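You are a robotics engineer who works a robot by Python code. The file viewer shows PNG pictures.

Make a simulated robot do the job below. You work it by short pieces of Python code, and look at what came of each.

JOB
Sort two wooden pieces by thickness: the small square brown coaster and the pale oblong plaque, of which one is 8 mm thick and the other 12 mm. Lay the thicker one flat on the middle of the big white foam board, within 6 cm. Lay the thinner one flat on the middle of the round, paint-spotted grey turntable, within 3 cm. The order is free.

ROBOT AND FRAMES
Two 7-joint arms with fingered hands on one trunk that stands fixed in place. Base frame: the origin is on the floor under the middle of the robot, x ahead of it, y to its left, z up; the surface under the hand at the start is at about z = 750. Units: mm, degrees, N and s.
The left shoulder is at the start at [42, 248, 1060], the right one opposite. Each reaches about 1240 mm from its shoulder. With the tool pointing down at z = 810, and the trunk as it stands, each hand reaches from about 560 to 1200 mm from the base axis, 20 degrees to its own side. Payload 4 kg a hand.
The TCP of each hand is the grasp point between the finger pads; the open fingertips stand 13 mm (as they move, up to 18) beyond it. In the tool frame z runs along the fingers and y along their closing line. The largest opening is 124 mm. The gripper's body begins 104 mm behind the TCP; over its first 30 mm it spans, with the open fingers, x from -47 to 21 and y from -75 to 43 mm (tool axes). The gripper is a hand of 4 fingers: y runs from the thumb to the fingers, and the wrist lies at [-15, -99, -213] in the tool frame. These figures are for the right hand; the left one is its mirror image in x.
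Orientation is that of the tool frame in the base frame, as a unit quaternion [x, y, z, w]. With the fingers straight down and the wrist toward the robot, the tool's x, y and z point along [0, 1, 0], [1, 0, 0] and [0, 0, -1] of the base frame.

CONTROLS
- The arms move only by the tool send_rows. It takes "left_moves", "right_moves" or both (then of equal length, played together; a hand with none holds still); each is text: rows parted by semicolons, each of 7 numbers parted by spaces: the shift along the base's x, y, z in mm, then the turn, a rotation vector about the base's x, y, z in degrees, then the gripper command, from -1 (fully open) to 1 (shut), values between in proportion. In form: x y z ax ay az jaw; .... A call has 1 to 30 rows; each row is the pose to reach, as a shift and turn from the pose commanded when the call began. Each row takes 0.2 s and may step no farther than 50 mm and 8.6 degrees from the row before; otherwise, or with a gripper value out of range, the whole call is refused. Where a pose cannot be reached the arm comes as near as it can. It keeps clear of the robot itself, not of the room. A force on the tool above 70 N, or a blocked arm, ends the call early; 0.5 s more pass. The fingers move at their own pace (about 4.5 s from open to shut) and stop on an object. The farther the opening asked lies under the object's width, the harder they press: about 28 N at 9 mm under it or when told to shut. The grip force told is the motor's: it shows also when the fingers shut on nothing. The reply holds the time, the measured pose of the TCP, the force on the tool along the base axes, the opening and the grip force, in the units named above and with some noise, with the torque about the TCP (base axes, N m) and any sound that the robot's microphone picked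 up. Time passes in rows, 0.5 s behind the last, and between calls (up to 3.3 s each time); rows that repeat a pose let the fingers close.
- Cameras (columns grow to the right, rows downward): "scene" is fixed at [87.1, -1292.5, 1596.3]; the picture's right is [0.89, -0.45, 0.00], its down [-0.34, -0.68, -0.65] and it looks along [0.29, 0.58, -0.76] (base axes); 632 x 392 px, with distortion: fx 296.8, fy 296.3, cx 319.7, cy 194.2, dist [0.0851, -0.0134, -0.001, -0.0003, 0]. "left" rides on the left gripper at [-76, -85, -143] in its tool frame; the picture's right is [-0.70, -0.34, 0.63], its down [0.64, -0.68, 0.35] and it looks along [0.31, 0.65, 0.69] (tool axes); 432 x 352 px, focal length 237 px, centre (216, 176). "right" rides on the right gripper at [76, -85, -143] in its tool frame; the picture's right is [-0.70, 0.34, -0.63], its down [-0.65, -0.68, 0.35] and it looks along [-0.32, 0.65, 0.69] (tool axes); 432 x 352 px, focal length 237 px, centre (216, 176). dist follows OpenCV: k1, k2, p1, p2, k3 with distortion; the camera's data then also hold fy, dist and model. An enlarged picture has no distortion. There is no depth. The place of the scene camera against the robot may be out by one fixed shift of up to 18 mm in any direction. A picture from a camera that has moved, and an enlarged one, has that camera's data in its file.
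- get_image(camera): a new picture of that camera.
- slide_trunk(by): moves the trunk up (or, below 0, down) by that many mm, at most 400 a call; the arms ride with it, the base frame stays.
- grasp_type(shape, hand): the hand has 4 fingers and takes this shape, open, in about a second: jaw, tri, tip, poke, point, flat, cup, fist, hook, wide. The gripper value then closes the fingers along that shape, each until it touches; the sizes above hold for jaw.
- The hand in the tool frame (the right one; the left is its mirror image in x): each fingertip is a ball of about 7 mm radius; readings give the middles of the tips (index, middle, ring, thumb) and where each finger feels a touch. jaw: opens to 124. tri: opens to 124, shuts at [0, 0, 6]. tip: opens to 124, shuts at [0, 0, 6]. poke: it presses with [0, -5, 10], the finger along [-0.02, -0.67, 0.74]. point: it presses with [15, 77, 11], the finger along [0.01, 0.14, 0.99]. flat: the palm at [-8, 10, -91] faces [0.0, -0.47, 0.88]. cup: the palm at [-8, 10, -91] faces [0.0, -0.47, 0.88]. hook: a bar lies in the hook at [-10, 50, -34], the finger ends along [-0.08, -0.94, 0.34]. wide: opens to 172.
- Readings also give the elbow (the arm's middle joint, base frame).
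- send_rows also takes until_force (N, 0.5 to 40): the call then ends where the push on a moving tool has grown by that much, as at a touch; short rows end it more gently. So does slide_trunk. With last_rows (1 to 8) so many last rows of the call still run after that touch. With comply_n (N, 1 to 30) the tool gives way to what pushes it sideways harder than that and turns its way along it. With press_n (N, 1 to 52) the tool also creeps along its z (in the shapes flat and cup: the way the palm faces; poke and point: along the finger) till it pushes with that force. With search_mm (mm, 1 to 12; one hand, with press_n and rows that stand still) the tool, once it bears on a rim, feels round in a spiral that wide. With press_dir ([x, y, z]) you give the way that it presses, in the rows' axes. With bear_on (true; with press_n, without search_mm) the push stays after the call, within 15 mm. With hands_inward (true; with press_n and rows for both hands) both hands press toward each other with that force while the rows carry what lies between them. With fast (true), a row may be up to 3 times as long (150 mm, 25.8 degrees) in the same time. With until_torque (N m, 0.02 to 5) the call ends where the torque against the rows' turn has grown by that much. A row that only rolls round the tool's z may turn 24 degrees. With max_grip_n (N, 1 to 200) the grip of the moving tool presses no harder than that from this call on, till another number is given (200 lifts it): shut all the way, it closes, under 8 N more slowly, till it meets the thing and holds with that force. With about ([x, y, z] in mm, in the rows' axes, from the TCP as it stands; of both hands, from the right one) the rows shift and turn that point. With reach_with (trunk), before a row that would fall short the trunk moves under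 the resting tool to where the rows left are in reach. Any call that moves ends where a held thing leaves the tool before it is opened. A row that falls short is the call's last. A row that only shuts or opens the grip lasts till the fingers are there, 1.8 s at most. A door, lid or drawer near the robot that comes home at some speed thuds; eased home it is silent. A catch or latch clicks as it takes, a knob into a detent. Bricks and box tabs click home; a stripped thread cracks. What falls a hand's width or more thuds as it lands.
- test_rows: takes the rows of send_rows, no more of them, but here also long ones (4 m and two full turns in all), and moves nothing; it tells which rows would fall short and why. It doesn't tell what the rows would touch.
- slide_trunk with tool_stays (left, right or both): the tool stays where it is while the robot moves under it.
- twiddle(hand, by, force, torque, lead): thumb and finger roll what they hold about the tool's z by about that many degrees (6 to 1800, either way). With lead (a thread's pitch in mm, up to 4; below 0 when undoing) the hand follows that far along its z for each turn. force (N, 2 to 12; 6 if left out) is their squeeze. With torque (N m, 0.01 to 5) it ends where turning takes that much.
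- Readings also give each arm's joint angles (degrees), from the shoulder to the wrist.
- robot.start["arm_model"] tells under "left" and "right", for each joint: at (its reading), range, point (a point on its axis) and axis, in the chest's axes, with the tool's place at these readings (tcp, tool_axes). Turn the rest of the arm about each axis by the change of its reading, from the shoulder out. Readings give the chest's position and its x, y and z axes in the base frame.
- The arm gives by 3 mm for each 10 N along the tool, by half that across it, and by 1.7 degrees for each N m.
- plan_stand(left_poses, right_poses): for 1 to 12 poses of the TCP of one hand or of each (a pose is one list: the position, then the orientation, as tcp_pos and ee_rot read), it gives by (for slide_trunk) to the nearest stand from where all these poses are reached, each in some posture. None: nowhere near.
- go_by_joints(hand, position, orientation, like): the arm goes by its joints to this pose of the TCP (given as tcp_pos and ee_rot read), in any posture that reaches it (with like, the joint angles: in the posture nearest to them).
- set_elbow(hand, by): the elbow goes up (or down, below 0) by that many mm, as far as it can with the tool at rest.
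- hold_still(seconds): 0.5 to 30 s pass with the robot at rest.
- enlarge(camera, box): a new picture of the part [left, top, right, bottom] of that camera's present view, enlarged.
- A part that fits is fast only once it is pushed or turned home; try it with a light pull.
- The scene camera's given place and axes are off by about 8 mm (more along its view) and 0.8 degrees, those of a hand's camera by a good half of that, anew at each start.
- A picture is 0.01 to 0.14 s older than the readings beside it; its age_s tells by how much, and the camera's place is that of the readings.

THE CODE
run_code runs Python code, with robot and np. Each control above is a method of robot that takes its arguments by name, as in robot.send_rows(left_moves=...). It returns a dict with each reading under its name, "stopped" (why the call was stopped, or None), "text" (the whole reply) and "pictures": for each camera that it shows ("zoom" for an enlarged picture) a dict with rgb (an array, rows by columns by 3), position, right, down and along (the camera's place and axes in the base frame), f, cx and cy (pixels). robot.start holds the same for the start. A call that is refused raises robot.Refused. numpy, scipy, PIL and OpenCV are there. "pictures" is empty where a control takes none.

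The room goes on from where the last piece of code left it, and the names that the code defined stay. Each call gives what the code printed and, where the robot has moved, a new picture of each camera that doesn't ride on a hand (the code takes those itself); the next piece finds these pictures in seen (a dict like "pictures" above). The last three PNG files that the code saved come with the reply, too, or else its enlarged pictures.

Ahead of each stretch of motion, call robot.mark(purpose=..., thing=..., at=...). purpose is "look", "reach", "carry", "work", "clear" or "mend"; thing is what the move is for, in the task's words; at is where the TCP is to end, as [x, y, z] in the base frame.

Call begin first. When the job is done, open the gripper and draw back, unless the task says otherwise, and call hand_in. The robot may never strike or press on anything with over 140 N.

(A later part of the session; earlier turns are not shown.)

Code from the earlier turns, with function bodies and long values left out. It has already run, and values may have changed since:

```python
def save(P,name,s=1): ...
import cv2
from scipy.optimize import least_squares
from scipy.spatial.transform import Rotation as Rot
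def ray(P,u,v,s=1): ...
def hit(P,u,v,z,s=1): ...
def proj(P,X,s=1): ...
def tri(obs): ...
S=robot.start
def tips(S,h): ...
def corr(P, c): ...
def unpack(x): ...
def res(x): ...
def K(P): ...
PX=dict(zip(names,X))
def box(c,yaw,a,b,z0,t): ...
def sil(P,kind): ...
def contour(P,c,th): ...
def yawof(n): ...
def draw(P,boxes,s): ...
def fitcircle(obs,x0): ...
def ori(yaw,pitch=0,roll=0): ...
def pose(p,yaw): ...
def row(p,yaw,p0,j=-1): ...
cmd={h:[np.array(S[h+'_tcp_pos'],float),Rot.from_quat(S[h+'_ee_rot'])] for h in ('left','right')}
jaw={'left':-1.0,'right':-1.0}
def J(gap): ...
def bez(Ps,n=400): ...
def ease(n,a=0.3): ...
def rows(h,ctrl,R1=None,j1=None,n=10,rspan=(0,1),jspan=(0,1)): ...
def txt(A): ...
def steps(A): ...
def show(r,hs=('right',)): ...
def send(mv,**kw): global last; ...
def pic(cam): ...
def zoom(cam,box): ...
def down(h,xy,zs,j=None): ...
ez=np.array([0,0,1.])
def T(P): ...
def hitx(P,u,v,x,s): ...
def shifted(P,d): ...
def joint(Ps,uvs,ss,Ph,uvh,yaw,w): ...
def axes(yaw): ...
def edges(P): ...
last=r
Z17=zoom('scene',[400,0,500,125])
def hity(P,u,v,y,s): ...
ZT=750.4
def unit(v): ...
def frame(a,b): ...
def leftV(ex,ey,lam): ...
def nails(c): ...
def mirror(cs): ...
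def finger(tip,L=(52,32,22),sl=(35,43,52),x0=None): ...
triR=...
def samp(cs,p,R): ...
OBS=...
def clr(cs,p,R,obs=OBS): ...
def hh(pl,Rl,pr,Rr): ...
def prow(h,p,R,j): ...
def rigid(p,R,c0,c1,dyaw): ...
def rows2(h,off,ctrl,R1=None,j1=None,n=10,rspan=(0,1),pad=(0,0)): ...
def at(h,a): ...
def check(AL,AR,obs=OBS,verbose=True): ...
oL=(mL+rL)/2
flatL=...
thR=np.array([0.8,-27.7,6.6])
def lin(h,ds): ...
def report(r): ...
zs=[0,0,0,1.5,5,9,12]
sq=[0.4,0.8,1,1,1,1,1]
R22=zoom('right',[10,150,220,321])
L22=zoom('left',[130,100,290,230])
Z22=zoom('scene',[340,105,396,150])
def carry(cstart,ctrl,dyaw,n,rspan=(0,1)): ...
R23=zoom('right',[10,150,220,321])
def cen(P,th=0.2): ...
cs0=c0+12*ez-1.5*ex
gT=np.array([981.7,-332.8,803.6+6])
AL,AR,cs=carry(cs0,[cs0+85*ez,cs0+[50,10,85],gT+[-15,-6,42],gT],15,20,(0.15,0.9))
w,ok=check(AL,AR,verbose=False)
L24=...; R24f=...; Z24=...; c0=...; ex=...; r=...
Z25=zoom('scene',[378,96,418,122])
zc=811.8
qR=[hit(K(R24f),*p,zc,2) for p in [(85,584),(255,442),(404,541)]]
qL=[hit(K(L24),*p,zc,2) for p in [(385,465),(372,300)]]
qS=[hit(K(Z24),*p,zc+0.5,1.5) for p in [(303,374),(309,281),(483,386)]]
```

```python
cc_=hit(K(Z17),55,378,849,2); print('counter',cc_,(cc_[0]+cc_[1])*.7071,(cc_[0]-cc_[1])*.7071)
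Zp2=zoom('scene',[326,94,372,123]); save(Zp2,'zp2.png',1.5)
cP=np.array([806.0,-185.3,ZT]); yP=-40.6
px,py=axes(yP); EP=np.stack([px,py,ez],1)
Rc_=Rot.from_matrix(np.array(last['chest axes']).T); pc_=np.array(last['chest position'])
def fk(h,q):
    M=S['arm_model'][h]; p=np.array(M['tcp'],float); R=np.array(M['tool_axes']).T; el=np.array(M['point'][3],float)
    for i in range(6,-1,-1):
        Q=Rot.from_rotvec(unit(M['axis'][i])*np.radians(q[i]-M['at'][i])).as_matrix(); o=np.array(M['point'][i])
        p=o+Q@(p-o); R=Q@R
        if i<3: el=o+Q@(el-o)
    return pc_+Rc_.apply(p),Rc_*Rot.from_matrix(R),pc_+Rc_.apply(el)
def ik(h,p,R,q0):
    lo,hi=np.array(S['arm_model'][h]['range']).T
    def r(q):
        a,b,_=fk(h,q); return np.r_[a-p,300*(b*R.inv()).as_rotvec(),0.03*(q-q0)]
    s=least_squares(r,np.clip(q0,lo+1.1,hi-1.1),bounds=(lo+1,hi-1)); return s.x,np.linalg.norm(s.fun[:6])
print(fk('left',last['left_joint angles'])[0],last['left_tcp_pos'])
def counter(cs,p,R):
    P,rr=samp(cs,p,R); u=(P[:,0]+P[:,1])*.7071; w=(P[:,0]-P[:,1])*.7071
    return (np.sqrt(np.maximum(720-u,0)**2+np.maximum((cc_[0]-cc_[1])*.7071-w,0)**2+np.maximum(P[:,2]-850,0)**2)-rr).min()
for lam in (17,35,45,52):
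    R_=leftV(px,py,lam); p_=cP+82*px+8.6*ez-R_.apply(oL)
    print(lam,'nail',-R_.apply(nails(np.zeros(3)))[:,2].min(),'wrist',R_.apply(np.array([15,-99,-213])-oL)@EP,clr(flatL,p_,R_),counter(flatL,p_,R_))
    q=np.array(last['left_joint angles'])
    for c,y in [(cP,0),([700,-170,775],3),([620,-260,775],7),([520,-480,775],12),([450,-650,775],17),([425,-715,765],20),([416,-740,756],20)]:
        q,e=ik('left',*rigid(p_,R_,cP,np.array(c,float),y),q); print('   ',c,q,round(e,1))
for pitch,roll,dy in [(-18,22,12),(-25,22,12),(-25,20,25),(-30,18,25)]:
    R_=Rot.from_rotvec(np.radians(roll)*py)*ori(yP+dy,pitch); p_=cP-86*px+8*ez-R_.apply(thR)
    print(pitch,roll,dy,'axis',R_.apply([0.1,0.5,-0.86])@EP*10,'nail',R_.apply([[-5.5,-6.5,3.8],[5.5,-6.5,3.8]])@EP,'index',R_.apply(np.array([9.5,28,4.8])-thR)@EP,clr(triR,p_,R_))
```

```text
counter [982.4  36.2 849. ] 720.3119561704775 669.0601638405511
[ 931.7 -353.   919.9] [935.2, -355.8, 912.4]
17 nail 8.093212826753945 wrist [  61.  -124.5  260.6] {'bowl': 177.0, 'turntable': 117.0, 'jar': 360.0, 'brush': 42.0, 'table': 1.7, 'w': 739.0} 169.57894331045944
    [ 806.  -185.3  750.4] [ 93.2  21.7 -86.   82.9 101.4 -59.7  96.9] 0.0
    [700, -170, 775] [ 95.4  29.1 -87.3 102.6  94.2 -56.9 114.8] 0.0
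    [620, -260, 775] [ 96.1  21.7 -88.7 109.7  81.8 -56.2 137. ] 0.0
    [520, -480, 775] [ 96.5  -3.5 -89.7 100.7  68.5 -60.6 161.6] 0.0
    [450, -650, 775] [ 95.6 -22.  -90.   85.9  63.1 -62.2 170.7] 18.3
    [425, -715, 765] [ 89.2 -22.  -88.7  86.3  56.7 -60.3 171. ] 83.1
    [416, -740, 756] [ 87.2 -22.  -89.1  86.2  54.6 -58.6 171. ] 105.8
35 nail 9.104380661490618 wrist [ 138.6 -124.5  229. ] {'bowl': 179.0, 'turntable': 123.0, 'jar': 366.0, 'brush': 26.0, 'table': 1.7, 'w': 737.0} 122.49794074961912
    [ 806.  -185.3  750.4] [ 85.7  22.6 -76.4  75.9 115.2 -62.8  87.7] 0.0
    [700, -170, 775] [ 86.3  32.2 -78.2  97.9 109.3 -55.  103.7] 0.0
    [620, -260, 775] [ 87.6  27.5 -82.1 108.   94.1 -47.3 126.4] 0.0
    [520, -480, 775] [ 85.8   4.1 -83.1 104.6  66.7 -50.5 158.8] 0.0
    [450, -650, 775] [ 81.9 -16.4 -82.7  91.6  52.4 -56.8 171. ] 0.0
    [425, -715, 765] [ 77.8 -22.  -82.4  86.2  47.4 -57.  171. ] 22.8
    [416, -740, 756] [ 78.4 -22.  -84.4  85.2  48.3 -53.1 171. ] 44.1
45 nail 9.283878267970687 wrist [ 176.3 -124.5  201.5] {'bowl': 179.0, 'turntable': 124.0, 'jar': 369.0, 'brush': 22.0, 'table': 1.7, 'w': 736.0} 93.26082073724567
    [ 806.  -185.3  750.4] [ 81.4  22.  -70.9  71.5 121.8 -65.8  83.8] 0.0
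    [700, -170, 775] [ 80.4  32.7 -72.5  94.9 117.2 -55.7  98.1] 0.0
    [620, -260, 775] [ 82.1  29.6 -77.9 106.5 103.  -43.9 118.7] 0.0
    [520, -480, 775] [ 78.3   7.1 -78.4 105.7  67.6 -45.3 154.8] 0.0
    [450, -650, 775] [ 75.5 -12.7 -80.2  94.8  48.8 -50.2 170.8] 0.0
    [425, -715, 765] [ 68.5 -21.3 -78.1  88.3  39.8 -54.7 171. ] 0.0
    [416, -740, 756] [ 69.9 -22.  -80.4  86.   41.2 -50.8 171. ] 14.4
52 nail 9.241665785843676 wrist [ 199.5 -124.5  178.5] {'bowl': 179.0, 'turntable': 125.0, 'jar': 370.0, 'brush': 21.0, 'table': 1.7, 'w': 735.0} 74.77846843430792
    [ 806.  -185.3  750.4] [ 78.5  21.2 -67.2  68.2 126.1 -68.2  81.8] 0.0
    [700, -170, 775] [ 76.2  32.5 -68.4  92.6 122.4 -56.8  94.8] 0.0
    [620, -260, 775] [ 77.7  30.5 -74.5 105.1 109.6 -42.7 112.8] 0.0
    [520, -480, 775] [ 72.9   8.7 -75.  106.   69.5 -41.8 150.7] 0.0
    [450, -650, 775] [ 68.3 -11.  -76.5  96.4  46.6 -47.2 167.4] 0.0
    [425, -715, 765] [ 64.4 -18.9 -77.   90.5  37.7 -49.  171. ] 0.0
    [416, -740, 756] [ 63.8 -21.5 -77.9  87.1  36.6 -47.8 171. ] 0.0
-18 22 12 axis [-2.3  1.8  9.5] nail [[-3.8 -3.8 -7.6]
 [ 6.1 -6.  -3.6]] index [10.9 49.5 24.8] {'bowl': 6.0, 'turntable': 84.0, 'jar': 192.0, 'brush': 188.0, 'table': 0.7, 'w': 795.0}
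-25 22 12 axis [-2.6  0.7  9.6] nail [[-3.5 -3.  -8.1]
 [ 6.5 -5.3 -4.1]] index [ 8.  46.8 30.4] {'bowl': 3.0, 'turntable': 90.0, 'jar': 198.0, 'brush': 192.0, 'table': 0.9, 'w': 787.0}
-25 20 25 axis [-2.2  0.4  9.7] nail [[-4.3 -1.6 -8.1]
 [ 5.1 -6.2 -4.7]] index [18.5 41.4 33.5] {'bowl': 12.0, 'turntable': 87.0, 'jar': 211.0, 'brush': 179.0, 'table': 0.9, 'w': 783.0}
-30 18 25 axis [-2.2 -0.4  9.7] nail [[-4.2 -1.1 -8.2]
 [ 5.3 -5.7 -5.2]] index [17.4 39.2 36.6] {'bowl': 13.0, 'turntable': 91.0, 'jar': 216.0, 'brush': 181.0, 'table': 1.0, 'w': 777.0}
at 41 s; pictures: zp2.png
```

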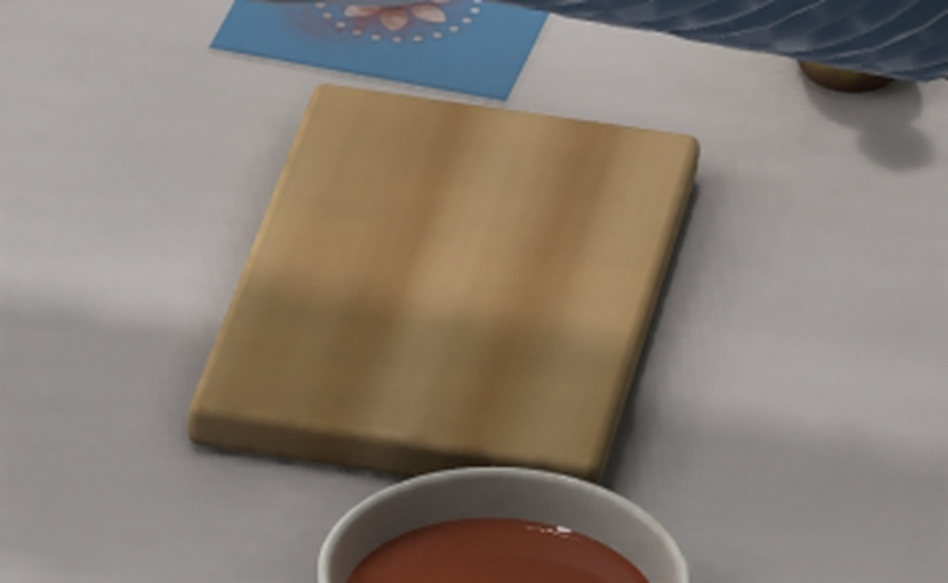

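```python
RrP=Rot.from_rotvec(np.radians(18)*py)*ori(yP+35,-28)
print('axis',RrP.apply([0.1,0.5,-0.86])@EP*10,'nail',RrP.apply([[-5.5,-6.5,3.8],[5.5,-6.5,3.8]])@EP,'index',RrP.apply(np.array([9.5,28,4.8])-thR)@EP,'wrist',RrP.apply(np.array([-15,-99,-213])-thR)@EP)
prP=cP-83*px+8*ez-RrP.apply(thR); print(clr(triR,prP-3*px,RrP))
for lam in (42,50):
  RlP=leftV(px,py,lam); plP=cP+82*px+9.2*ez-RlP.apply(oL)
  for dy in (20,35,50):
    way=[(cP+[0,0,110],0),(cP,0),([700,-170,780],0.1),([620,-260,780],.3),([520,-480,780],.6),([450,-650,775],.9),([430,-700,765],1),([423,-720,760],1),([416,-740,756],1)]
    Lr=np.array([prow('left',*rigid(plP,RlP,cP,np.array(c,float),y*dy),-1) for c,y in way]); Rr_=np.array([prow('right',*rigid(prP,RrP,cP,np.array(c,float),y*dy),J(40)) for c,y in way])
    print(lam,dy,[l for l in robot.test_rows(left_moves=txt(Lr),right_moves=txt(Rr_))['text'].split('\n') if 'fingertips' not in l])
    q=np.array(last['left_joint angles']); q2=np.array(last['right_joint angles']); Q2=[]
    for c,y in way:
        q,e=ik('left',*rigid(plP,RlP,cP,np.array(c,float),y*dy),q); q2,e2=ik('right',*rigid(prP,RrP,cP,np.array(c,float),y*dy),q2); Q2.append(q2)
    print('    ',q,round(e,1),q2,round(e2,1))
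print(np.array(Q2))
```

```text
axis [-2.1 -0.3  9.8] nail [[-4.5 -0.1 -8.2]
 [ 4.1 -6.4 -5.4]] index [24.6 34.6 37.2] wrist [-152.5 -127.   119.1]
{'bowl': 13.0, 'turntable': 88.0, 'jar': 223.0, 'brush': 172.0, 'table': 1.0, 'w': 774.0}
42 20 ["left hand would fall short: row 8, 9 (row 8: the arm would meet the robot's body; short by 6.0 mm and 0.0 degrees; no clear posture reaches the last pose from here; it does with the tool turned by [-13.0, 3.0, -7.0] degrees about the base axes; with reach_with the robot looks for a place from which the rows are in reach)"]
     [ 72.7 -22.  -81.6  85.7  43.5 -51.6 171. ] 23.0 [-26.   42.7  62.3  98.1 116.7 -62.7 -45.8] 0.0
42 35 ["left hand would fall short: row 6, 7, 8, 9 (row 6: the arm would meet the robot's body; short by 13.0 mm and 1.0 degrees; no clear posture reaches the last pose from here; it does with the tool turned by [-10.0, 0.0, -28.0] degrees about the base axes; with reach_with the robot looks for a place from which the rows are in reach)"]
     [ 55.9 -22.  -75.4  92.4  23.  -62.1 171. ] 72.8 [-46.7  59.   58.3  88.5 -31.7  62.3 110.5] 0.0
42 50 ["left hand would fall short: row 6, 7, 8, 9 (row 6: the arm would meet the robot's body; short by 82.0 mm and 7.0 degrees; no clear posture reaches the last pose from here; with reach_with the robot looks for a place from which the rows are in reach)", 'right hand would fall short: row 5 (row 5: joint 1 at its end (1 is at the shoulder); short by 85.0 mm and 5.0 degrees; another posture of the arm reaches the last pose; with reach_with the robot looks for a place from which the rows are in reach)']
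     [ 42.5 -22.  -73.9  97.4   4.9 -66.4 171. ] 126.3 [-56.9  71.1  56.4  79.4 -16.9  73.9  96.6] 0.0
50 20 ["left hand would fall short: row 9 (row 9: the arm would meet the robot's body; short by 4.0 mm and 0.0 degrees; another posture of the arm reaches the last pose; with reach_with the robot looks for a place from which the rows are in reach)"]
     [ 65.2 -22.  -78.3  86.6  37.4 -49.3 171. ] 1.3 [-26.   42.7  62.3  98.1 116.7 -62.7 -45.8] 0.0
50 35 ["left hand would fall short: row 7, 8, 9 (row 7: the arm would meet the robot's body; short by 60.0 mm and 4.0 degrees; no clear posture reaches the last pose from here; it does with the tool turned by [-5.0, -2.0, -14.0] degrees about the base axes; with reach_with the robot looks for a place from which the rows are in reach)"]
     [ 49.3 -22.  -73.6  93.9  17.4 -58.1 171. ] 53.0 [-46.7  59.   58.3  88.5 -31.7  62.3 110.5] 0.0
50 50 ["left hand would fall short: row 6, 7, 8, 9 (row 6: the arm would meet the robot's body; short by 74.0 mm and 6.0 degrees; no clear posture reaches the last pose from here; with reach_with the robot looks for a place from which the rows are in reach)", 'right hand would fall short: row 5 (row 5: joint 1 at its end (1 is at the shoulder); short by 85.0 mm and 5.0 degrees; another posture of the arm reaches the last pose; with reach_with the robot looks for a place from which the rows are in reach)']
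     [ 36.3 -22.  -72.9  98.9  -0.6 -61.2 171. ] 107.2 [-56.9  71.1  56.4  79.4 -16.9  73.9  96.6] 0.0
[[-48.4 127.5  40.8 126.4   4.2 -61.7 130.7]
 [-60.2 129.9  40.  122.8  -7.1 -65.5 137.9]
 [-55.4 122.8  36.8 136.1 -10.6 -67.4 133.5]
 [-50.6  94.   34.9 138.4 -17.4 -38.4 116.1]
 [-65.   66.8  60.2 120.9 -28.6  19.2 116.5]
 [-59.1  67.2  60.2  95.3 -20.5  58.1 103.6]
 [-57.6  70.1  57.9  85.7 -18.2  69.1  99. ]
 [-57.3  70.6  57.2  82.6 -17.6  71.5  97.8]
 [-56.9  71.1  56.4  79.4 -16.9  73.9  96.6]]
at 41 s; pictures: scene
```

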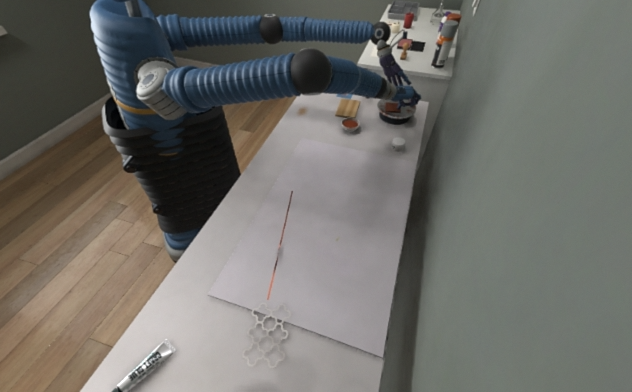

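```python
RrP=Rot.from_rotvec(np.radians(18)*py)*ori(yP+25,-24)
prP=cP-83*px+8*ez-RrP.apply(thR); print(RrP.apply([0.1,0.5,-0.86])@EP*10,clr(triR,prP-3*px,RrP))
path=bez([cP,cP+[-120,60,60],[600,-250,790],[540,-500,785],[420,-732,760]],9)
for lam in (45,50):
  RlP=leftV(px,py,lam); plP=cP+82*px+9.2*ez-RlP.apply(oL)
  for dy in (-10,0,10):
    way=[(cP+[0,0,110],0)]+[(c,i/8) for i,c in enumerate(path)]+[([416,-740,756],1),([410,-755,756],1)]
    Lr=np.array([prow('left',*rigid(plP,RlP,cP,np.array(c,float),y*dy),-1) for c,y in way]); Rr_=np.array([prow('right',*rigid(prP,RrP,cP,np.array(c,float),y*dy),J(40)) for c,y in way])
    print(lam,dy,[l[:130] for l in robot.test_rows(left_moves=txt(Lr),right_moves=txt(Rr_))['text'].split('\n') if 'fingertips' not in l])
    q=np.array(last['left_joint angles']); q2=np.array(last['right_joint angles'])
    for c,y in way:
        q,e=ik('left',*rigid(plP,RlP,cP,np.array(c,float),y*dy),q); q2,e2=ik('right',*rigid(prP,RrP,cP,np.array(c,float),y*dy),q2)
        if lam==50: print('    ',np.round(c),q,round(e,1),q2,round(e2,1),fk('right',q2)[2].round())
```

```text
[-1.8  0.5  9.8] {'bowl': 13.0, 'turntable': 85.0, 'jar': 212.0, 'brush': 176.0, 'table': 0.9, 'w': 784.0}
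45 -10 ['left hand would fall short: row 11, 12 (row 11: joint 2 at its end (1 is at the shoulder); short by 6.0 mm and 0.0 degrees; no cle', 'right hand would fall short: row 6, 7, 8, 9, 10 (row 6: joint 4 at its end (1 is at the shoulder); short by 73.0 mm and 1.0 degree']
45 0 ["left hand would fall short: row 12 (row 12: the arm would meet the robot's body; short by 3.0 mm and 0.0 degrees; no clear posture", 'right hand would fall short: row 6, 7, 8 (row 6: joint 4 at its end (1 is at the shoulder); short by 44.0 mm and 0.0 degrees; anot']
45 10 ['every row is in reach']
50 -10 ['left hand would fall short: row 10, 12 (row 10: the arm would meet the other arm; short by 108.0 mm and 1.0 degrees; no clear post', 'right hand would fall short: row 6, 7, 8, 9, 10 (row 6: joint 4 at its end (1 is at the shoulder); short by 73.0 mm and 1.0 degree']
     [ 806. -185.  860.] [ 85.7  21.8 -66.8  70.9 126.5 -69.9  89. ] 0.0 [-45.2 132.2  39.  125.5  17.4 -65.7 133.4] 0.0 [ 359. -618. 1252.]
     [ 806. -185.  750.] [ 79.3  21.4 -68.2  69.1 124.9 -67.6  82.4] 0.0 [-56.7 134.4  38.  122.4   6.6 -68.9 140.9] 0.0 [ 403. -604. 1191.]
     [ 749. -172.  774.] [ 78.9  26.8 -68.3  80.5 124.6 -65.2  87.3] 0.0 [-54.2 133.1  37.9 130.8   8.6 -76.2 140.5] 0.0 [ 390. -613. 1202.]
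     [ 698. -191.  786.] [ 78.8  28.3 -69.1  88.2 123.4 -62.   91.7] 0.0 [-51.6 128.8  35.8 137.8   7.6 -80.4 139.7] 0.0 [ 358. -640. 1203.]
     [ 651. -237.  790.] [ 79.1  26.5 -70.9  93.1 121.  -58.   96.4] 0.0 [-46.7 120.6  29.6 143.    3.7 -80.1 137.1] 2.4 [ 295. -687. 1192.]
     [ 608. -307.  790.] [ 80.   21.5 -73.6  95.  117.5 -53.5 101.3] 0.0 [-31.6 108.7  12.6 143.   -2.  -69.9 132. ] 28.2 [ 186. -738. 1170.]
     [ 566. -397.  785.] [ 81.2  13.6 -76.8  93.6 113.6 -49.  106.1] 0.0 [-42.6  71.2  35.8 143.    4.2 -55.2  94.1] 25.2 [ -52. -747.  946.]
     [ 523. -502.  779.] [ 82.2   3.4 -79.9  88.4 110.2 -45.2 109.7] 0.0 [-55.2  56.7  52.3 141.8  11.2 -43.6  82.1] 0.0 [-180. -699.  927.]
     [ 475. -615.  771.] [ 82.5  -8.8 -82.3  79.3 108.  -42.5 111.1] 0.0 [-65.   49.3  62.9 133.2  21.4 -27.7  73. ] 0.0 [-252. -664.  958.]
     [ 420. -732.  760.] [ 87.  -22.  -89.8  66.3 117.8 -36.4 106. ] 1.4 [-65.   43.7  66.8 121.7  52.9 -17.6  39.7] 0.1 [-290. -632.  950.]
     [ 416 -740  756] [ 86.6 -22.  -90.   66.9 116.5 -35.4 107.2] 8.4 [-65.   43.6  66.7 120.6  55.8 -16.8  36.6] 0.0 [-291. -631.  949.]
     [ 410 -755  756] [ 86.2 -22.  -90.   68.1 114.1 -34.1 109.6] 21.7 [-65.   43.5  67.2 118.8  62.4 -16.3  29.9] 0.0 [-291. -630.  950.]
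50 0 ['right hand would fall short: row 6, 7, 8 (row 6: joint 4 at its end (1 is at the shoulder); short by 44.0 mm and 0.0 degrees; anot']
     [ 806. -185.  860.] [ 85.7  21.8 -66.8  70.9 126.5 -69.9  89. ] 0.0 [-45.2 132.2  39.  125.5  17.4 -65.7 133.4] 0.0 [ 359. -618. 1252.]
     [ 806. -185.  750.] [ 79.3  21.4 -68.2  69.1 124.9 -67.6  82.4] 0.0 [-56.7 134.4  38.  122.4   6.6 -68.9 140.9] 0.0 [ 403. -604. 1191.]
     [ 749. -172.  774.] [ 78.7  27.4 -68.4  81.7 124.1 -63.7  88.5] 0.0 [-53.9 132.6  37.6 130.6   7.6 -74.6 140.1] 0.0 [ 386. -616. 1202.]
     [ 698. -191.  786.] [ 78.6  29.6 -69.5  90.5 122.1 -59.1  94.3] 0.0 [-50.8 127.6  34.9 137.4   5.7 -77.  138.5] 0.0 [ 349. -648. 1202.]
     [ 651. -237.  790.] [ 79.2  28.3 -71.7  96.4 118.5 -53.8 100.6] 0.0 [-45.7 117.6  28.9 142.5   1.1 -74.8 133.9] 0.0 [ 273. -701. 1183.]
     [ 608. -307.  790.] [ 80.5  23.6 -75.1  99.3 113.2 -47.9 108. ] 0.0 [-34.1  97.3  19.5 143.   -2.  -62.6 118.4] 16.3 [ 124. -763. 1094.]
     [ 566. -397.  785.] [ 82.3  16.  -79.2  98.9 106.8 -42.1 116.2] 0.0 [-47.2  70.1  41.1 143.    6.8 -48.7  90.1] 6.4 [ -68. -745.  952.]
     [ 523. -502.  779.] [ 84.1   5.8 -83.3  94.8 100.2 -37.  124.4] 0.0 [-61.   58.5  57.2 138.2  16.5 -32.9  78.2] 0.0 [-178. -708.  958.]
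     [ 475. -615.  771.] [ 85.1  -6.2 -86.5  87.   94.7 -33.3 131.1] 0.0 [-65.   50.6  64.1 128.5  42.9 -19.1  50.3] 0.0 [-243. -671.  961.]
     [ 420. -732.  760.] [ 84.8 -19.6 -88.9  75.6  91.5 -30.8 134.3] 0.0 [-52.4  42.6  65.6 115.8  89.9 -27.3  -4.3] 0.1 [-264. -625.  875.]
     [ 416 -740  756] [ 84.5 -20.5 -89.1  74.5  91.4 -30.6 134.1] 0.0 [-51.8  42.3  65.6 114.7  91.9 -27.9  -6.8] 0.0 [-264. -623.  871.]
     [ 410 -755  756] [ 85.2 -22.  -90.   73.1  92.1 -29.6 134.3] 2.6 [-50.8  42.   66.1 112.9  94.7 -29.4 -10.3] 0.0 [-262. -621.  865.]
50 10 ['every row is in reach']
     [ 806. -185.  860.] [ 85.7  21.8 -66.8  70.9 126.5 -69.9  89. ] 0.0 [-45.2 132.2  39.  125.5  17.4 -65.7 133.4] 0.0 [ 359. -618. 1252.]
     [ 806. -185.  750.] [ 79.3  21.4 -68.2  69.1 124.9 -67.6  82.4] 0.0 [-56.7 134.4  38.  122.4   6.6 -68.9 140.9] 0.0 [ 403. -604. 1191.]
     [ 749. -172.  774.] [ 78.6  28.1 -68.6  83.  123.5 -62.2  89.8] 0.0 [-53.6 132.1  37.2 130.4   6.7 -73.  139.6] 0.0 [ 383. -620. 1202.]
     [ 698. -191.  786.] [ 78.6  30.8 -69.9  92.8 120.6 -56.2  97. ] 0.0 [-50.1 126.4  34.1 136.9   4.  -73.5 137.4] 0.0 [ 340. -655. 1201.]
     [ 651. -237.  790.] [ 79.5  29.9 -72.8  99.6 115.4 -49.5 105.4] 0.0 [-44.2 115.4  27.7 141.6  -1.  -69.  131.7] 0.0 [ 256. -711. 1177.]
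     [ 608. -307.  790.] [ 81.4  25.5 -77.  103.4 107.7 -42.5 116.1] 0.0 [-40.2  91.1  28.2 143.   -0.7 -56.4 109.9] 2.7 [  87. -768. 1054.]
     [ 566. -397.  785.] [ 83.6  17.7 -81.6 103.8  96.7 -36.4 129.5] 0.0 [-52.8  70.6  46.9 141.1   9.8 -40.6  87.1] 0.0 [ -73. -748.  969.]
     [ 523. -502.  779.] [ 84.    7.1 -84.3 100.5  83.  -33.8 144.4] 0.0 [-65.   60.3  60.7 134.3  25.6 -23.2  69.5] 0.0 [-171. -716.  980.]
     [ 475. -615.  771.] [ 82.4  -5.4 -85.3  93.4  70.5 -34.3 155.9] 0.0 [-65.   52.8  64.9 123.6  79.6 -15.6  12.7] 0.1 [-227. -683.  966.]
     [ 420. -732.  760.] [ 80.2 -18.9 -86.5  82.7  61.5 -34.7 162.8] 0.0 [-46.7  44.6  64.9 109.7 106.6 -36.7 -24.2] 0.0 [-233. -637.  853.]
     [ 416 -740  756] [ 79.9 -19.8 -86.8  81.7  61.1 -34.5 162.9] 0.0 [-46.1  44.3  64.8 108.6 107.5 -37.6 -25.8] 0.0 [-232. -635.  848.]
     [ 410 -755  756] [ 79.8 -21.6 -86.9  79.7  61.1 -34.3 162.8] 0.0 [-45.3  44.3  65.4 106.7 109.  -39.3 -27.8] 0.0 [-229. -635.  845.]
at 41 s; pictures: scene
```

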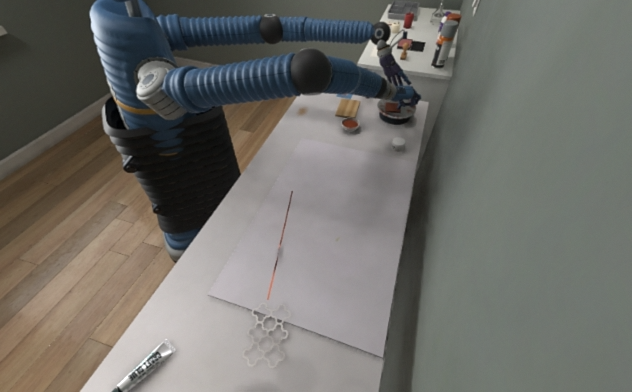

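```python
RlP=leftV(px,py,46)
cx_,cy_=axes(-35.5); cK=np.array([953.2,-340,0])
s0=cK-16*cy_-47.5*cx_+813.0*ez; hd=np.array([np.cos(np.radians(29)),np.sin(np.radians(29)),0]); s0=cK-16*cy_-42.8*cx_+813*ez-5*hd; s1=s0+34*hd
qr=cmd['right'][0]+cmd['right'][1].apply(thR); ql=cmd['left'][0]+cmd['left'][1].apply(oL); print(qr,ql,s0,s1)
A1=rows2('right',thR,[qr+17*ez,s0+20*ez-6*hd,s0-1*hd+3*ez,s0],n=10)
A2=np.array([A1[-1]+np.r_[34*s*hd,0,0,0,0] for s in ease(8)])
AR=np.vstack([A1,A2])
gl=cP+88*px+(9.2+22)*ez
AL=rows2('left',oL,[ql+45*ez+8*ex,np.array([880,-240,870.]),gl+45*ez-30*py-15*px,gl],RlP,-1,n=18,rspan=(0.35,0.97))
for b in AR: 
    p,R=at('right',b); print((p+R.apply(thR)-cK)@np.stack([cx_,cy_,ez],1),end=' ')
print(); w,ok=check(AL,AR)
```

```text
[ 966.  -366.9  817. ] [1004.9 -305.5  813.9] [ 910.9 -368.   813. ] [ 940.7 -351.5  813. ]
[-14.7  25.8 819.2] [-17.2  22.7 823.6] [-22.   16.7 826.7] [-27.3  10.1 828.1] [-32.7   3.3 828.3] [-37.9  -3.5 827.3] [-42.8 -10.2 824.9] [-46.7 -15.9 820.5] [-47.7 -18.2 815.1] [-47.3 -18.2 813. ] [-45.8 -17.4 813. ] [-41.7 -15.5 813. ] [-36.9 -13.2 813. ] [-31.9 -10.8 813. ] [-27.   -8.5 813. ] [-22.2  -6.2 813. ] [-18.2  -4.2 813. ] [-16.6  -3.5 813. ] 
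[208.0, 5.0, 245.0, 113.0, 59.6, 969.0] [145.0, 7.0, 145.0, 185.0, 61.5, 1031.0] hh 51
[208.0, 13.0, 247.0, 115.0, 67.6, 966.0] [148.0, 11.0, 145.0, 189.0, 66.0, 1029.0] hh 54
[203.0, 22.0, 249.0, 112.0, 76.8, 956.0] [148.0, 14.0, 142.0, 194.0, 69.1, 1023.0] hh 61
[195.0, 30.0, 252.0, 105.0, 84.2, 940.0] [146.0, 16.0, 138.0, 198.0, 70.5, 1018.0] hh 70
[184.0, 35.0, 256.0, 97.0, 89.1, 921.0] [144.0, 16.0, 134.0, 203.0, 70.6, 1012.0] hh 77
[174.0, 37.0, 261.0, 89.0, 91.8, 901.0] [141.0, 15.0, 130.0, 206.0, 69.6, 1006.0] hh 83
[166.0, 38.0, 269.0, 81.0, 92.7, 880.0] [137.0, 13.0, 126.0, 210.0, 67.2, 1000.0] hh 90
[159.0, 40.0, 278.0, 72.0, 92.0, 859.0] [131.0, 8.0, 121.0, 211.0, 62.8, 995.0] hh 102
[155.0, 48.0, 288.0, 66.0, 90.0, 838.0] [126.0, 3.0, 118.0, 209.0, 57.5, 993.0] hh 113
[153.0, 60.0, 300.0, 58.0, 86.7, 817.0] [124.0, 1.0, 117.0, 208.0, 55.3, 993.0] hh 122
[154.0, 75.0, 313.0, 54.0, 82.0, 797.0] [124.0, 1.0, 118.0, 207.0, 55.3, 994.0] hh 129
[158.0, 90.0, 327.0, 49.0, 75.9, 778.0] [124.0, 1.0, 121.0, 203.0, 55.3, 995.0] hh 137
[163.0, 103.0, 342.0, 46.0, 67.8, 759.0] [124.0, 1.0, 125.0, 199.0, 55.3, 996.0] hh 147
[169.0, 116.0, 356.0, 46.0, 57.7, 744.0] [125.0, 1.0, 129.0, 194.0, 55.3, 998.0] hh 161
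[176.0, 126.0, 368.0, 37.0, 45.8, 734.0] [125.0, 1.0, 133.0, 190.0, 55.3, 999.0] hh 174
[182.0, 129.0, 374.0, 29.0, 34.2, 732.0] [126.0, 1.0, 137.0, 186.0, 55.3, 1001.0] hh 184
[185.0, 128.0, 375.0, 24.0, 26.7, 734.0] [127.0, 1.0, 140.0, 182.0, 55.3, 1002.0] hh 186
[185.0, 127.0, 375.0, 22.0, 24.3, 735.0] [127.0, 1.0, 141.0, 181.0, 55.3, 1003.0] hh 186
(np.float64(24.283126043743312), np.float64(3.4537166680891533)) (np.float64(8.645369111274123), np.float64(0.0)) worst 1.0 every row is in reach
left fingertips at the last pose, as now bent (base frame): [[887.0, -126.0, 804.0], [870.0, -124.0, 784.0], [852.0, -107.0, 783.0], [914.0, -108.0, 855.0]]
right fingertips at the last pose, as now bent (base frame): [[987.0, -368.0, 838.0], [981.0, -384.0, 831.0], [911.0, -395.0, 873.0], [940.0, -352.0, 813.0]]
at 41 s; pictures: scene
```

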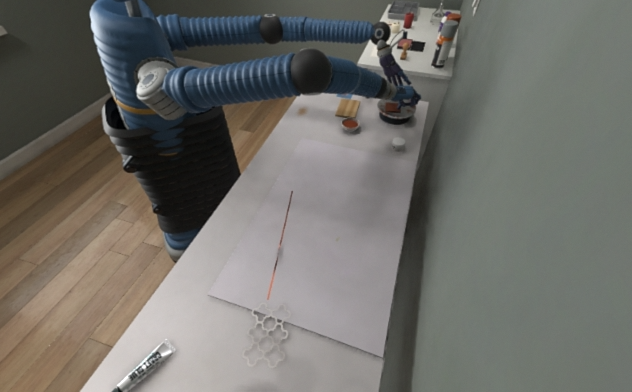

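```python
robot.mark(purpose='mend',thing='small square brown coaster',at=at('right',AR[-1])[0].tolist())
r=send({'left':AL,'right':AR})
Z26=zoom('scene',[370,88,432,128]); save(Z26,'z26.png',1.5)
R26=pic('right'); save(R26,'r26.png',2)
L26=pic('left'); save(L26,'l26.png',2)
```

```text
stopped: None
t: 45.4
left_tcp_pos: [823.1, -113.5, 908.2]
left_ee_rot: [-0.32, -0.615, 0.72, 0.032]
left_contact_force: [-0.1, 0.5, -0.3]
left_wrist_torque: [0.0, -0.01, 0.0]
left_finger_gap: 0.0
left_grasp_force: 0.0
left_shape: flat
left_fingertips: [[-12.6, 119.1, -25.8], [11.1, 130.6, -19.6], [33.4, 121.5, -26.2], [-47.0, 78.2, -54.2]]
left_joint angles: [84.1, 23.4, -72.2, 72.6, 124.9, -65.9, 84.9]
left_elbow: [520.4, 422.5, 940.7]
right_tcp_pos: [959.4, -367.4, 827.7]
right_ee_rot: [0.805, 0.53, 0.262, 0.053]
right_contact_force: [0.4, 0.4, 0.7]
right_wrist_torque: [-0.02, 0.04, 0.0]
right_finger_gap: 39.3
right_grasp_force: 0.1
right_shape: tri
right_fingertips: [[9.2, 26.7, 5.5], [-9.2, 26.3, 5.3], [-23.7, -10.6, -66.6], [-0.1, -28.1, 7.1]]
right_joint angles: [-54.0, 136.1, 39.2, 93.7, 26.1, -37.2, 129.7]
right_elbow: [404.0, -592.5, 1210.6]
left joints allow a turn about the tool's z of: [180.0, -70.0]
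right joints allow a turn about the tool's z of: [120.0, -60.0]
trunk travel left (down, up): [-223.0, 254.0]
chest position: [9.8, -1.8, 1063.3]
chest axes: [[0.9868, 0.0005, -0.1621], [-0.0002, 1.0, 0.0018], [0.1621, -0.0018, 0.9868]]
left tips base [[887.4, -125.5, 804.6], [869.5, -123.2, 784.4], [851.9, -105.5, 783.0], [914.7, -106.2, 855.1]]
right tips base [[986.8, -369.8, 836.0], [980.9, -385.9, 829.3], [911.7, -396.5, 872.3], [939.6, -354.0, 811.4]]
at 45 s; pictures: scene, z26.png, r26.png, l26.png
```

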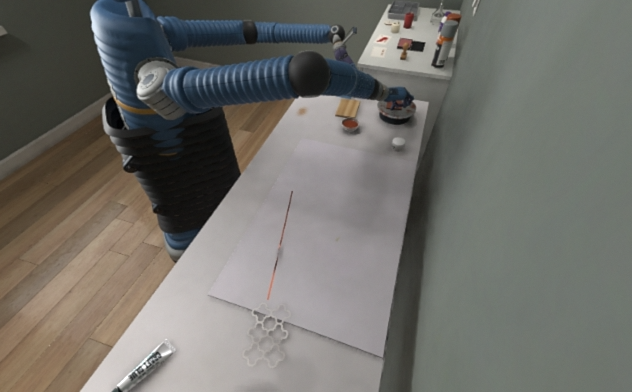

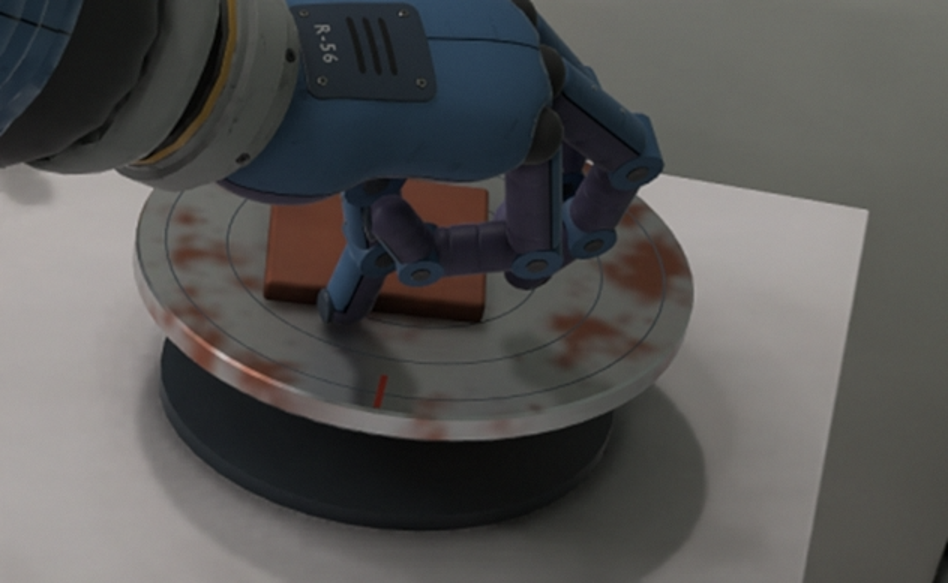

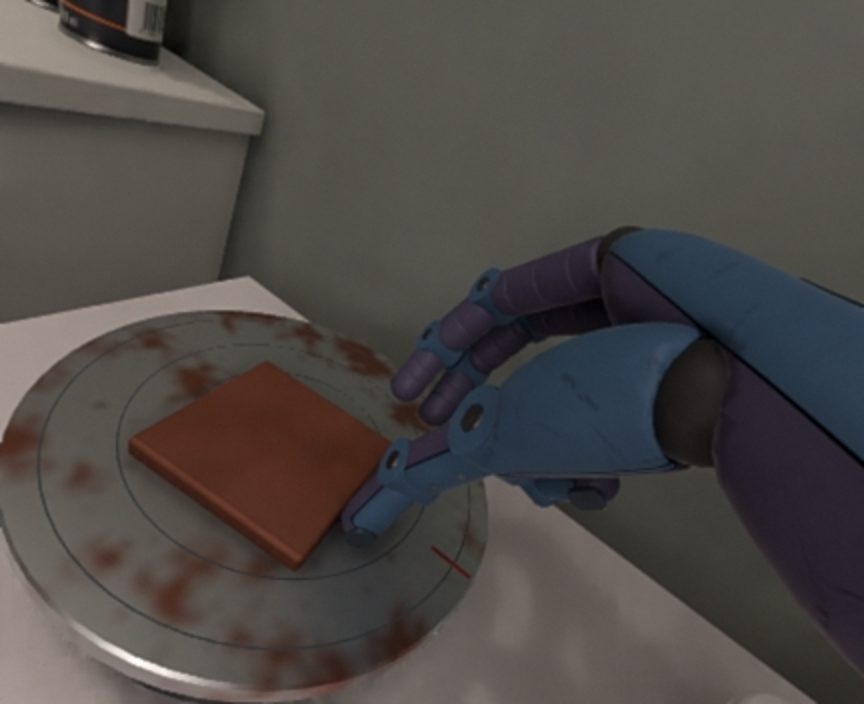

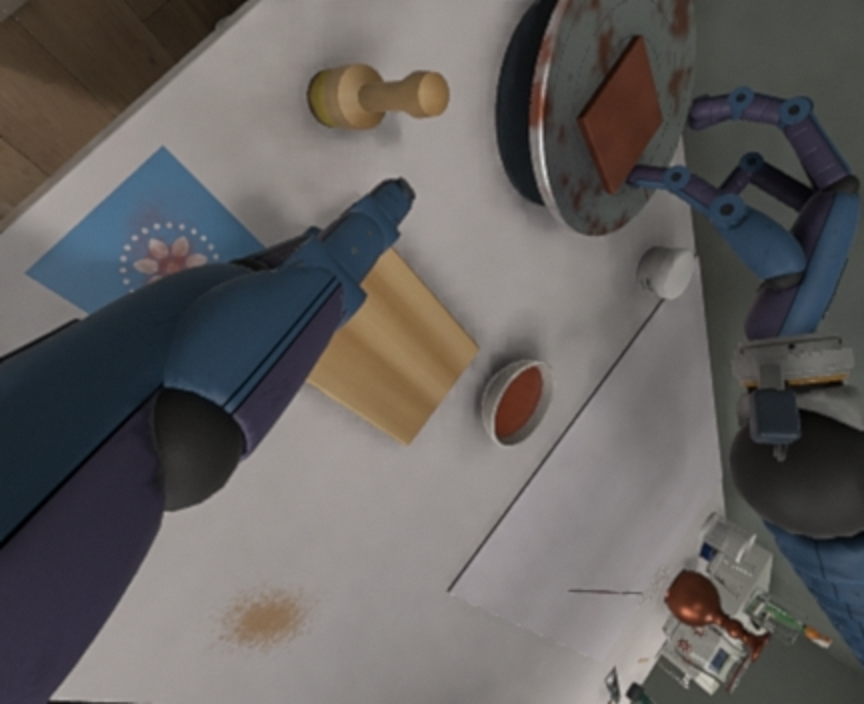

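```python
a=[hit(K(R26),*p,811.6,2) for p in [(298,561),(267,361)]]; b=[hit(K(L26),*p,811.6,2) for p in [(615,193),(641,37),(582,119),(662,120)]]; c=[hit(K(Z26),*p,812.3,1.5) for p in [(264,278),(489,189)]]
for q in (a,b,c): m=np.mean(q,0); print(m,np.linalg.norm(m[:2]-[981.7,-332.8]))
print([hit(K(L26),*p,762.5,2) for p in [(409,445),(479,349)]],PX['p1'],PX['p4'])
L27=zoom('left',[270,240,432,352]); save(L27,'l27.png',2)
Z27=zoom('scene',[240,180,340,310]); save(Z27,'z27.png',2)
print([hit(K(L26),*p,751,2) for p in [(672,600),(712,520),(662,665),(612,685)]])
```

```text
[ 972.9 -324.4  811.6] 12.176095907412604
[ 973.4 -324.1  811.6] 12.007326965661361
[ 971.2 -325.4  812.3] 12.851551468965784
[array([ 723.9, -208.6,  762.5]), array([ 796.2, -270.4,  762.5])] [ 719.6 -209.7  763.3] [ 794.9 -272.7  761.6]
[array([  -84.5, -1207.9,   751. ]), array([  156.7, -1279. ,   751. ]), array([ -503.6, -1409.2,   751. ]), array([-227.7, -972.8,  751. ])]
at 45 s; pictures: l27.png, z27.png
```

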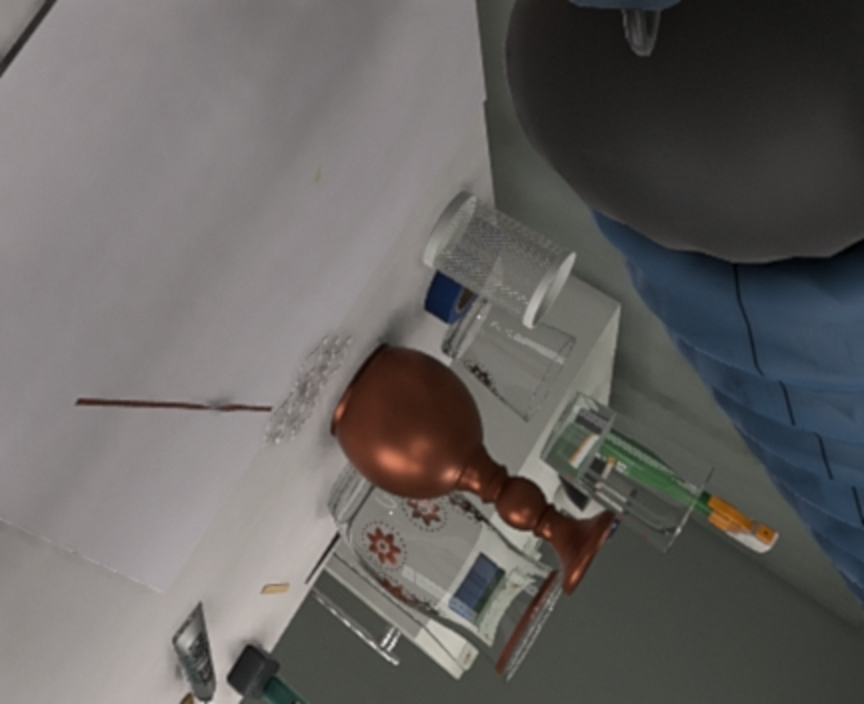

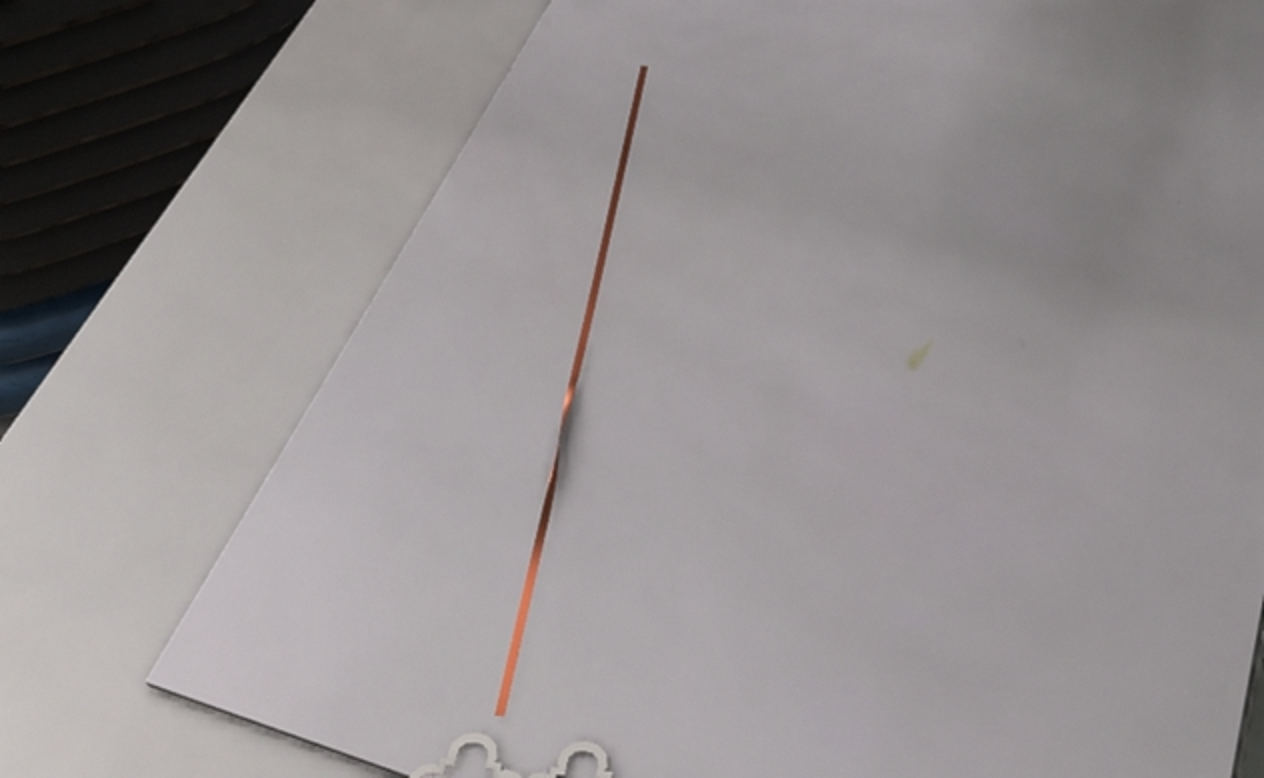

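```python
OBS['coaster']=([973,-324.5],50,812)
ex,ey=px,py; E=EP; c0=cP=np.array([806.3,-185.2,ZT])
qr=cmd['right'][0]+cmd['right'][1].apply(thR)
gr=cP-88*px+8.3*ez; gl=cP+88*px+7.2*ez
AR=rows2('right',thR,[qr+45*ez-30*hd,gr+95*ez+25*px-5*py,gr+55*ez,gr],RrP,None,n=15,rspan=(0.1,0.7))
AL=rows2('left',oL,[gl],None,None,n=8,pad=(7,0))
for b in AR: 
    p,R=at('right',b); print((p+R.apply(thR)-cP)@E,end=' ')
print(); w,ok=check(AL,AR)
if ok:
    robot.mark(purpose='reach',thing='pale oblong plaque',at=at('right',AR[-1])[0].tolist())
    r=send({'left':AL,'right':AR}); report(r)
    R28=pic('right'); save(R28,'r28.png',2)
    L28=zoom('left',[130,110,330,273]); save(L28,'l28.png',2)
    Z28=zoom('scene',[320,75,430,160]); save(Z28,'z28.png',1.5)
```

```text
[-40.9 209.   65.9] [-45.8 202.1  73.8] [-51.1 187.   81.7] [-55.5 166.3  87.4] [-59.2 143.4  90.7] [-62.4 120.2  91.8] [-65.4  97.   91.1] [-68.5  73.9  88.4] [-71.8  51.3  83.2] [-75.8  29.9  74.5] [-80.5  12.1  60.3] [-84.9   2.5  41.4] [-87.3   0.2  23.9] [-88.   -0.   12.3] [-88.    0.    8.3] 
[185.0, 127.0, 375.0, 22.0, 156.0, 24.3, 735.0] [130.0, 4.0, 141.0, 184.0, -3.0, 58.7, 1002.0] hh 189
[185.0, 127.0, 375.0, 22.0, 156.0, 24.3, 735.0] [135.0, 12.0, 142.0, 192.0, 5.0, 66.6, 995.0] hh 195
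[185.0, 127.0, 375.0, 22.0, 156.0, 24.3, 735.0] [137.0, 20.0, 146.0, 191.0, 16.0, 74.5, 980.0] hh 200
[185.0, 127.0, 375.0, 22.0, 156.0, 24.3, 735.0] [121.0, 26.0, 154.0, 186.0, 30.0, 80.2, 958.0] hh 197
[185.0, 127.0, 375.0, 22.0, 156.0, 24.3, 735.0] [105.0, 32.0, 162.0, 180.0, 45.0, 83.5, 934.0] hh 186
[185.0, 127.0, 375.0, 22.0, 156.0, 24.3, 735.0] [90.0, 44.0, 171.0, 176.0, 52.0, 84.7, 909.0] hh 176
[185.0, 127.0, 375.0, 22.0, 156.0, 24.3, 735.0] [76.0, 55.0, 182.0, 169.0, 62.0, 84.0, 884.0] hh 168
[185.0, 127.0, 375.0, 21.0, 156.0, 23.1, 735.0] [65.0, 61.0, 193.0, 165.0, 76.0, 81.3, 860.0] hh 163
[185.0, 127.0, 375.0, 21.0, 156.0, 19.9, 735.0] [55.0, 71.0, 205.0, 165.0, 88.0, 76.2, 836.0] hh 160
[185.0, 127.0, 375.0, 21.0, 156.0, 16.1, 735.0] [45.0, 81.0, 215.0, 167.0, 100.0, 67.5, 813.0] hh 158
[185.0, 127.0, 375.0, 21.0, 156.0, 12.3, 735.0] [33.0, 86.0, 220.0, 170.0, 110.0, 53.3, 796.0] hh 155
[185.0, 127.0, 375.0, 21.0, 156.0, 8.4, 735.0] [21.0, 87.0, 219.0, 175.0, 114.0, 34.3, 786.0] hh 153
[186.0, 127.0, 375.0, 21.0, 156.0, 4.6, 735.0] [17.0, 86.0, 215.0, 177.0, 115.0, 16.8, 784.0] hh 150
[186.0, 127.0, 375.0, 21.0, 156.0, 1.5, 735.0] [13.0, 86.0, 212.0, 178.0, 115.0, 5.2, 784.0] hh 149
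[186.0, 127.0, 375.0, 21.0, 156.0, 0.3, 735.0] [11.0, 86.0, 211.0, 178.0, 115.0, 1.2, 784.0] hh 148
(np.float64(3.836792465237212), np.float64(0.0)) (np.float64(23.87502682948094), np.float64(1.4267089918852272)) worst -3.0 every row is in reach
left fingertips at the last pose, as now bent (base frame): [[887.0, -126.0, 780.0], [870.0, -124.0, 760.0], [852.0, -107.0, 759.0], [915.0, -107.0, 831.0]]
right fingertips at the last pose, as now bent (base frame): [[792.0, -264.0, 790.0], [788.0, -281.0, 785.0], [713.0, -288.0, 821.0], [748.0, -253.0, 758.0]]
stopped: None
t: 49.4
left_tcp_pos: [822.1, -114.2, 883.6]
left_ee_rot: [-0.321, -0.615, 0.719, 0.032]
left_contact_force: [-0.6, -0.2, 0.2]
left_wrist_torque: [-0.01, -0.01, -0.01]
left_finger_gap: 0.0
left_grasp_force: 0.1
left_shape: flat
left_fingertips: [[-12.6, 119.1, -25.8], [11.1, 130.6, -19.6], [33.4, 121.5, -26.2], [-47.0, 78.2, -54.2]]
left_joint angles: [82.5, 23.1, -72.1, 72.0, 124.2, -65.5, 83.6]
left_elbow: [516.6, 418.8, 928.8]
right_tcp_pos: [765.4, -265.3, 780.1]
right_ee_rot: [0.776, 0.552, 0.275, 0.132]
right_contact_force: [-0.1, 0.3, 0.6]
right_wrist_torque: [0.02, 0.03, -0.01]
right_finger_gap: 39.3
right_grasp_force: 0.1
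right_shape: tri
right_fingertips: [[9.2, 26.7, 5.5], [-9.2, 26.3, 5.3], [-23.7, -10.6, -66.6], [-0.1, -28.1, 7.1]]
right_joint angles: [-55.8, 133.1, 38.2, 123.7, 6.7, -69.3, 139.9]
right_elbow: [390.1, -611.9, 1190.5]
left joints allow a turn about the tool's z of: [170.0, -70.0]
right joints allow a turn about the tool's z of: [60.0, -340.0]
trunk travel left (down, up): [-223.0, 254.0]
chest position: [10.4, -2.0, 1063.0]
chest axes: [[0.9867, 0.0003, -0.1625], [0.0, 1.0, 0.0015], [0.1625, -0.0015, 0.9867]]
left tips base [[886.6, -126.2, 780.1], [868.7, -123.8, 759.9], [851.2, -106.1, 758.5], [913.8, -106.9, 830.7]]
right tips base [[791.7, -265.7, 791.8], [786.9, -282.7, 786.6], [713.3, -290.1, 822.3], [747.4, -254.7, 760.0]]
left F(ex,ey,z) [-0.5 -0.3  0.2] tips rel [[97.1, 22.5, 29.7], [87.2, 7.5, 9.5], [89.3, -17.4, 8.1], [129.4, 30.7, 80.3]]
right F(ex,ey,z) [ 0.2 -0.3  0.6] tips rel [[-70.6, 41.3, 41.4], [-86.7, 48.7, 36.2], [-140.2, -2.3, 71.9], [-91.1, 0.5, 9.6]]
at 49 s; pictures: scene, r28.png, l28.png, z28.png
```

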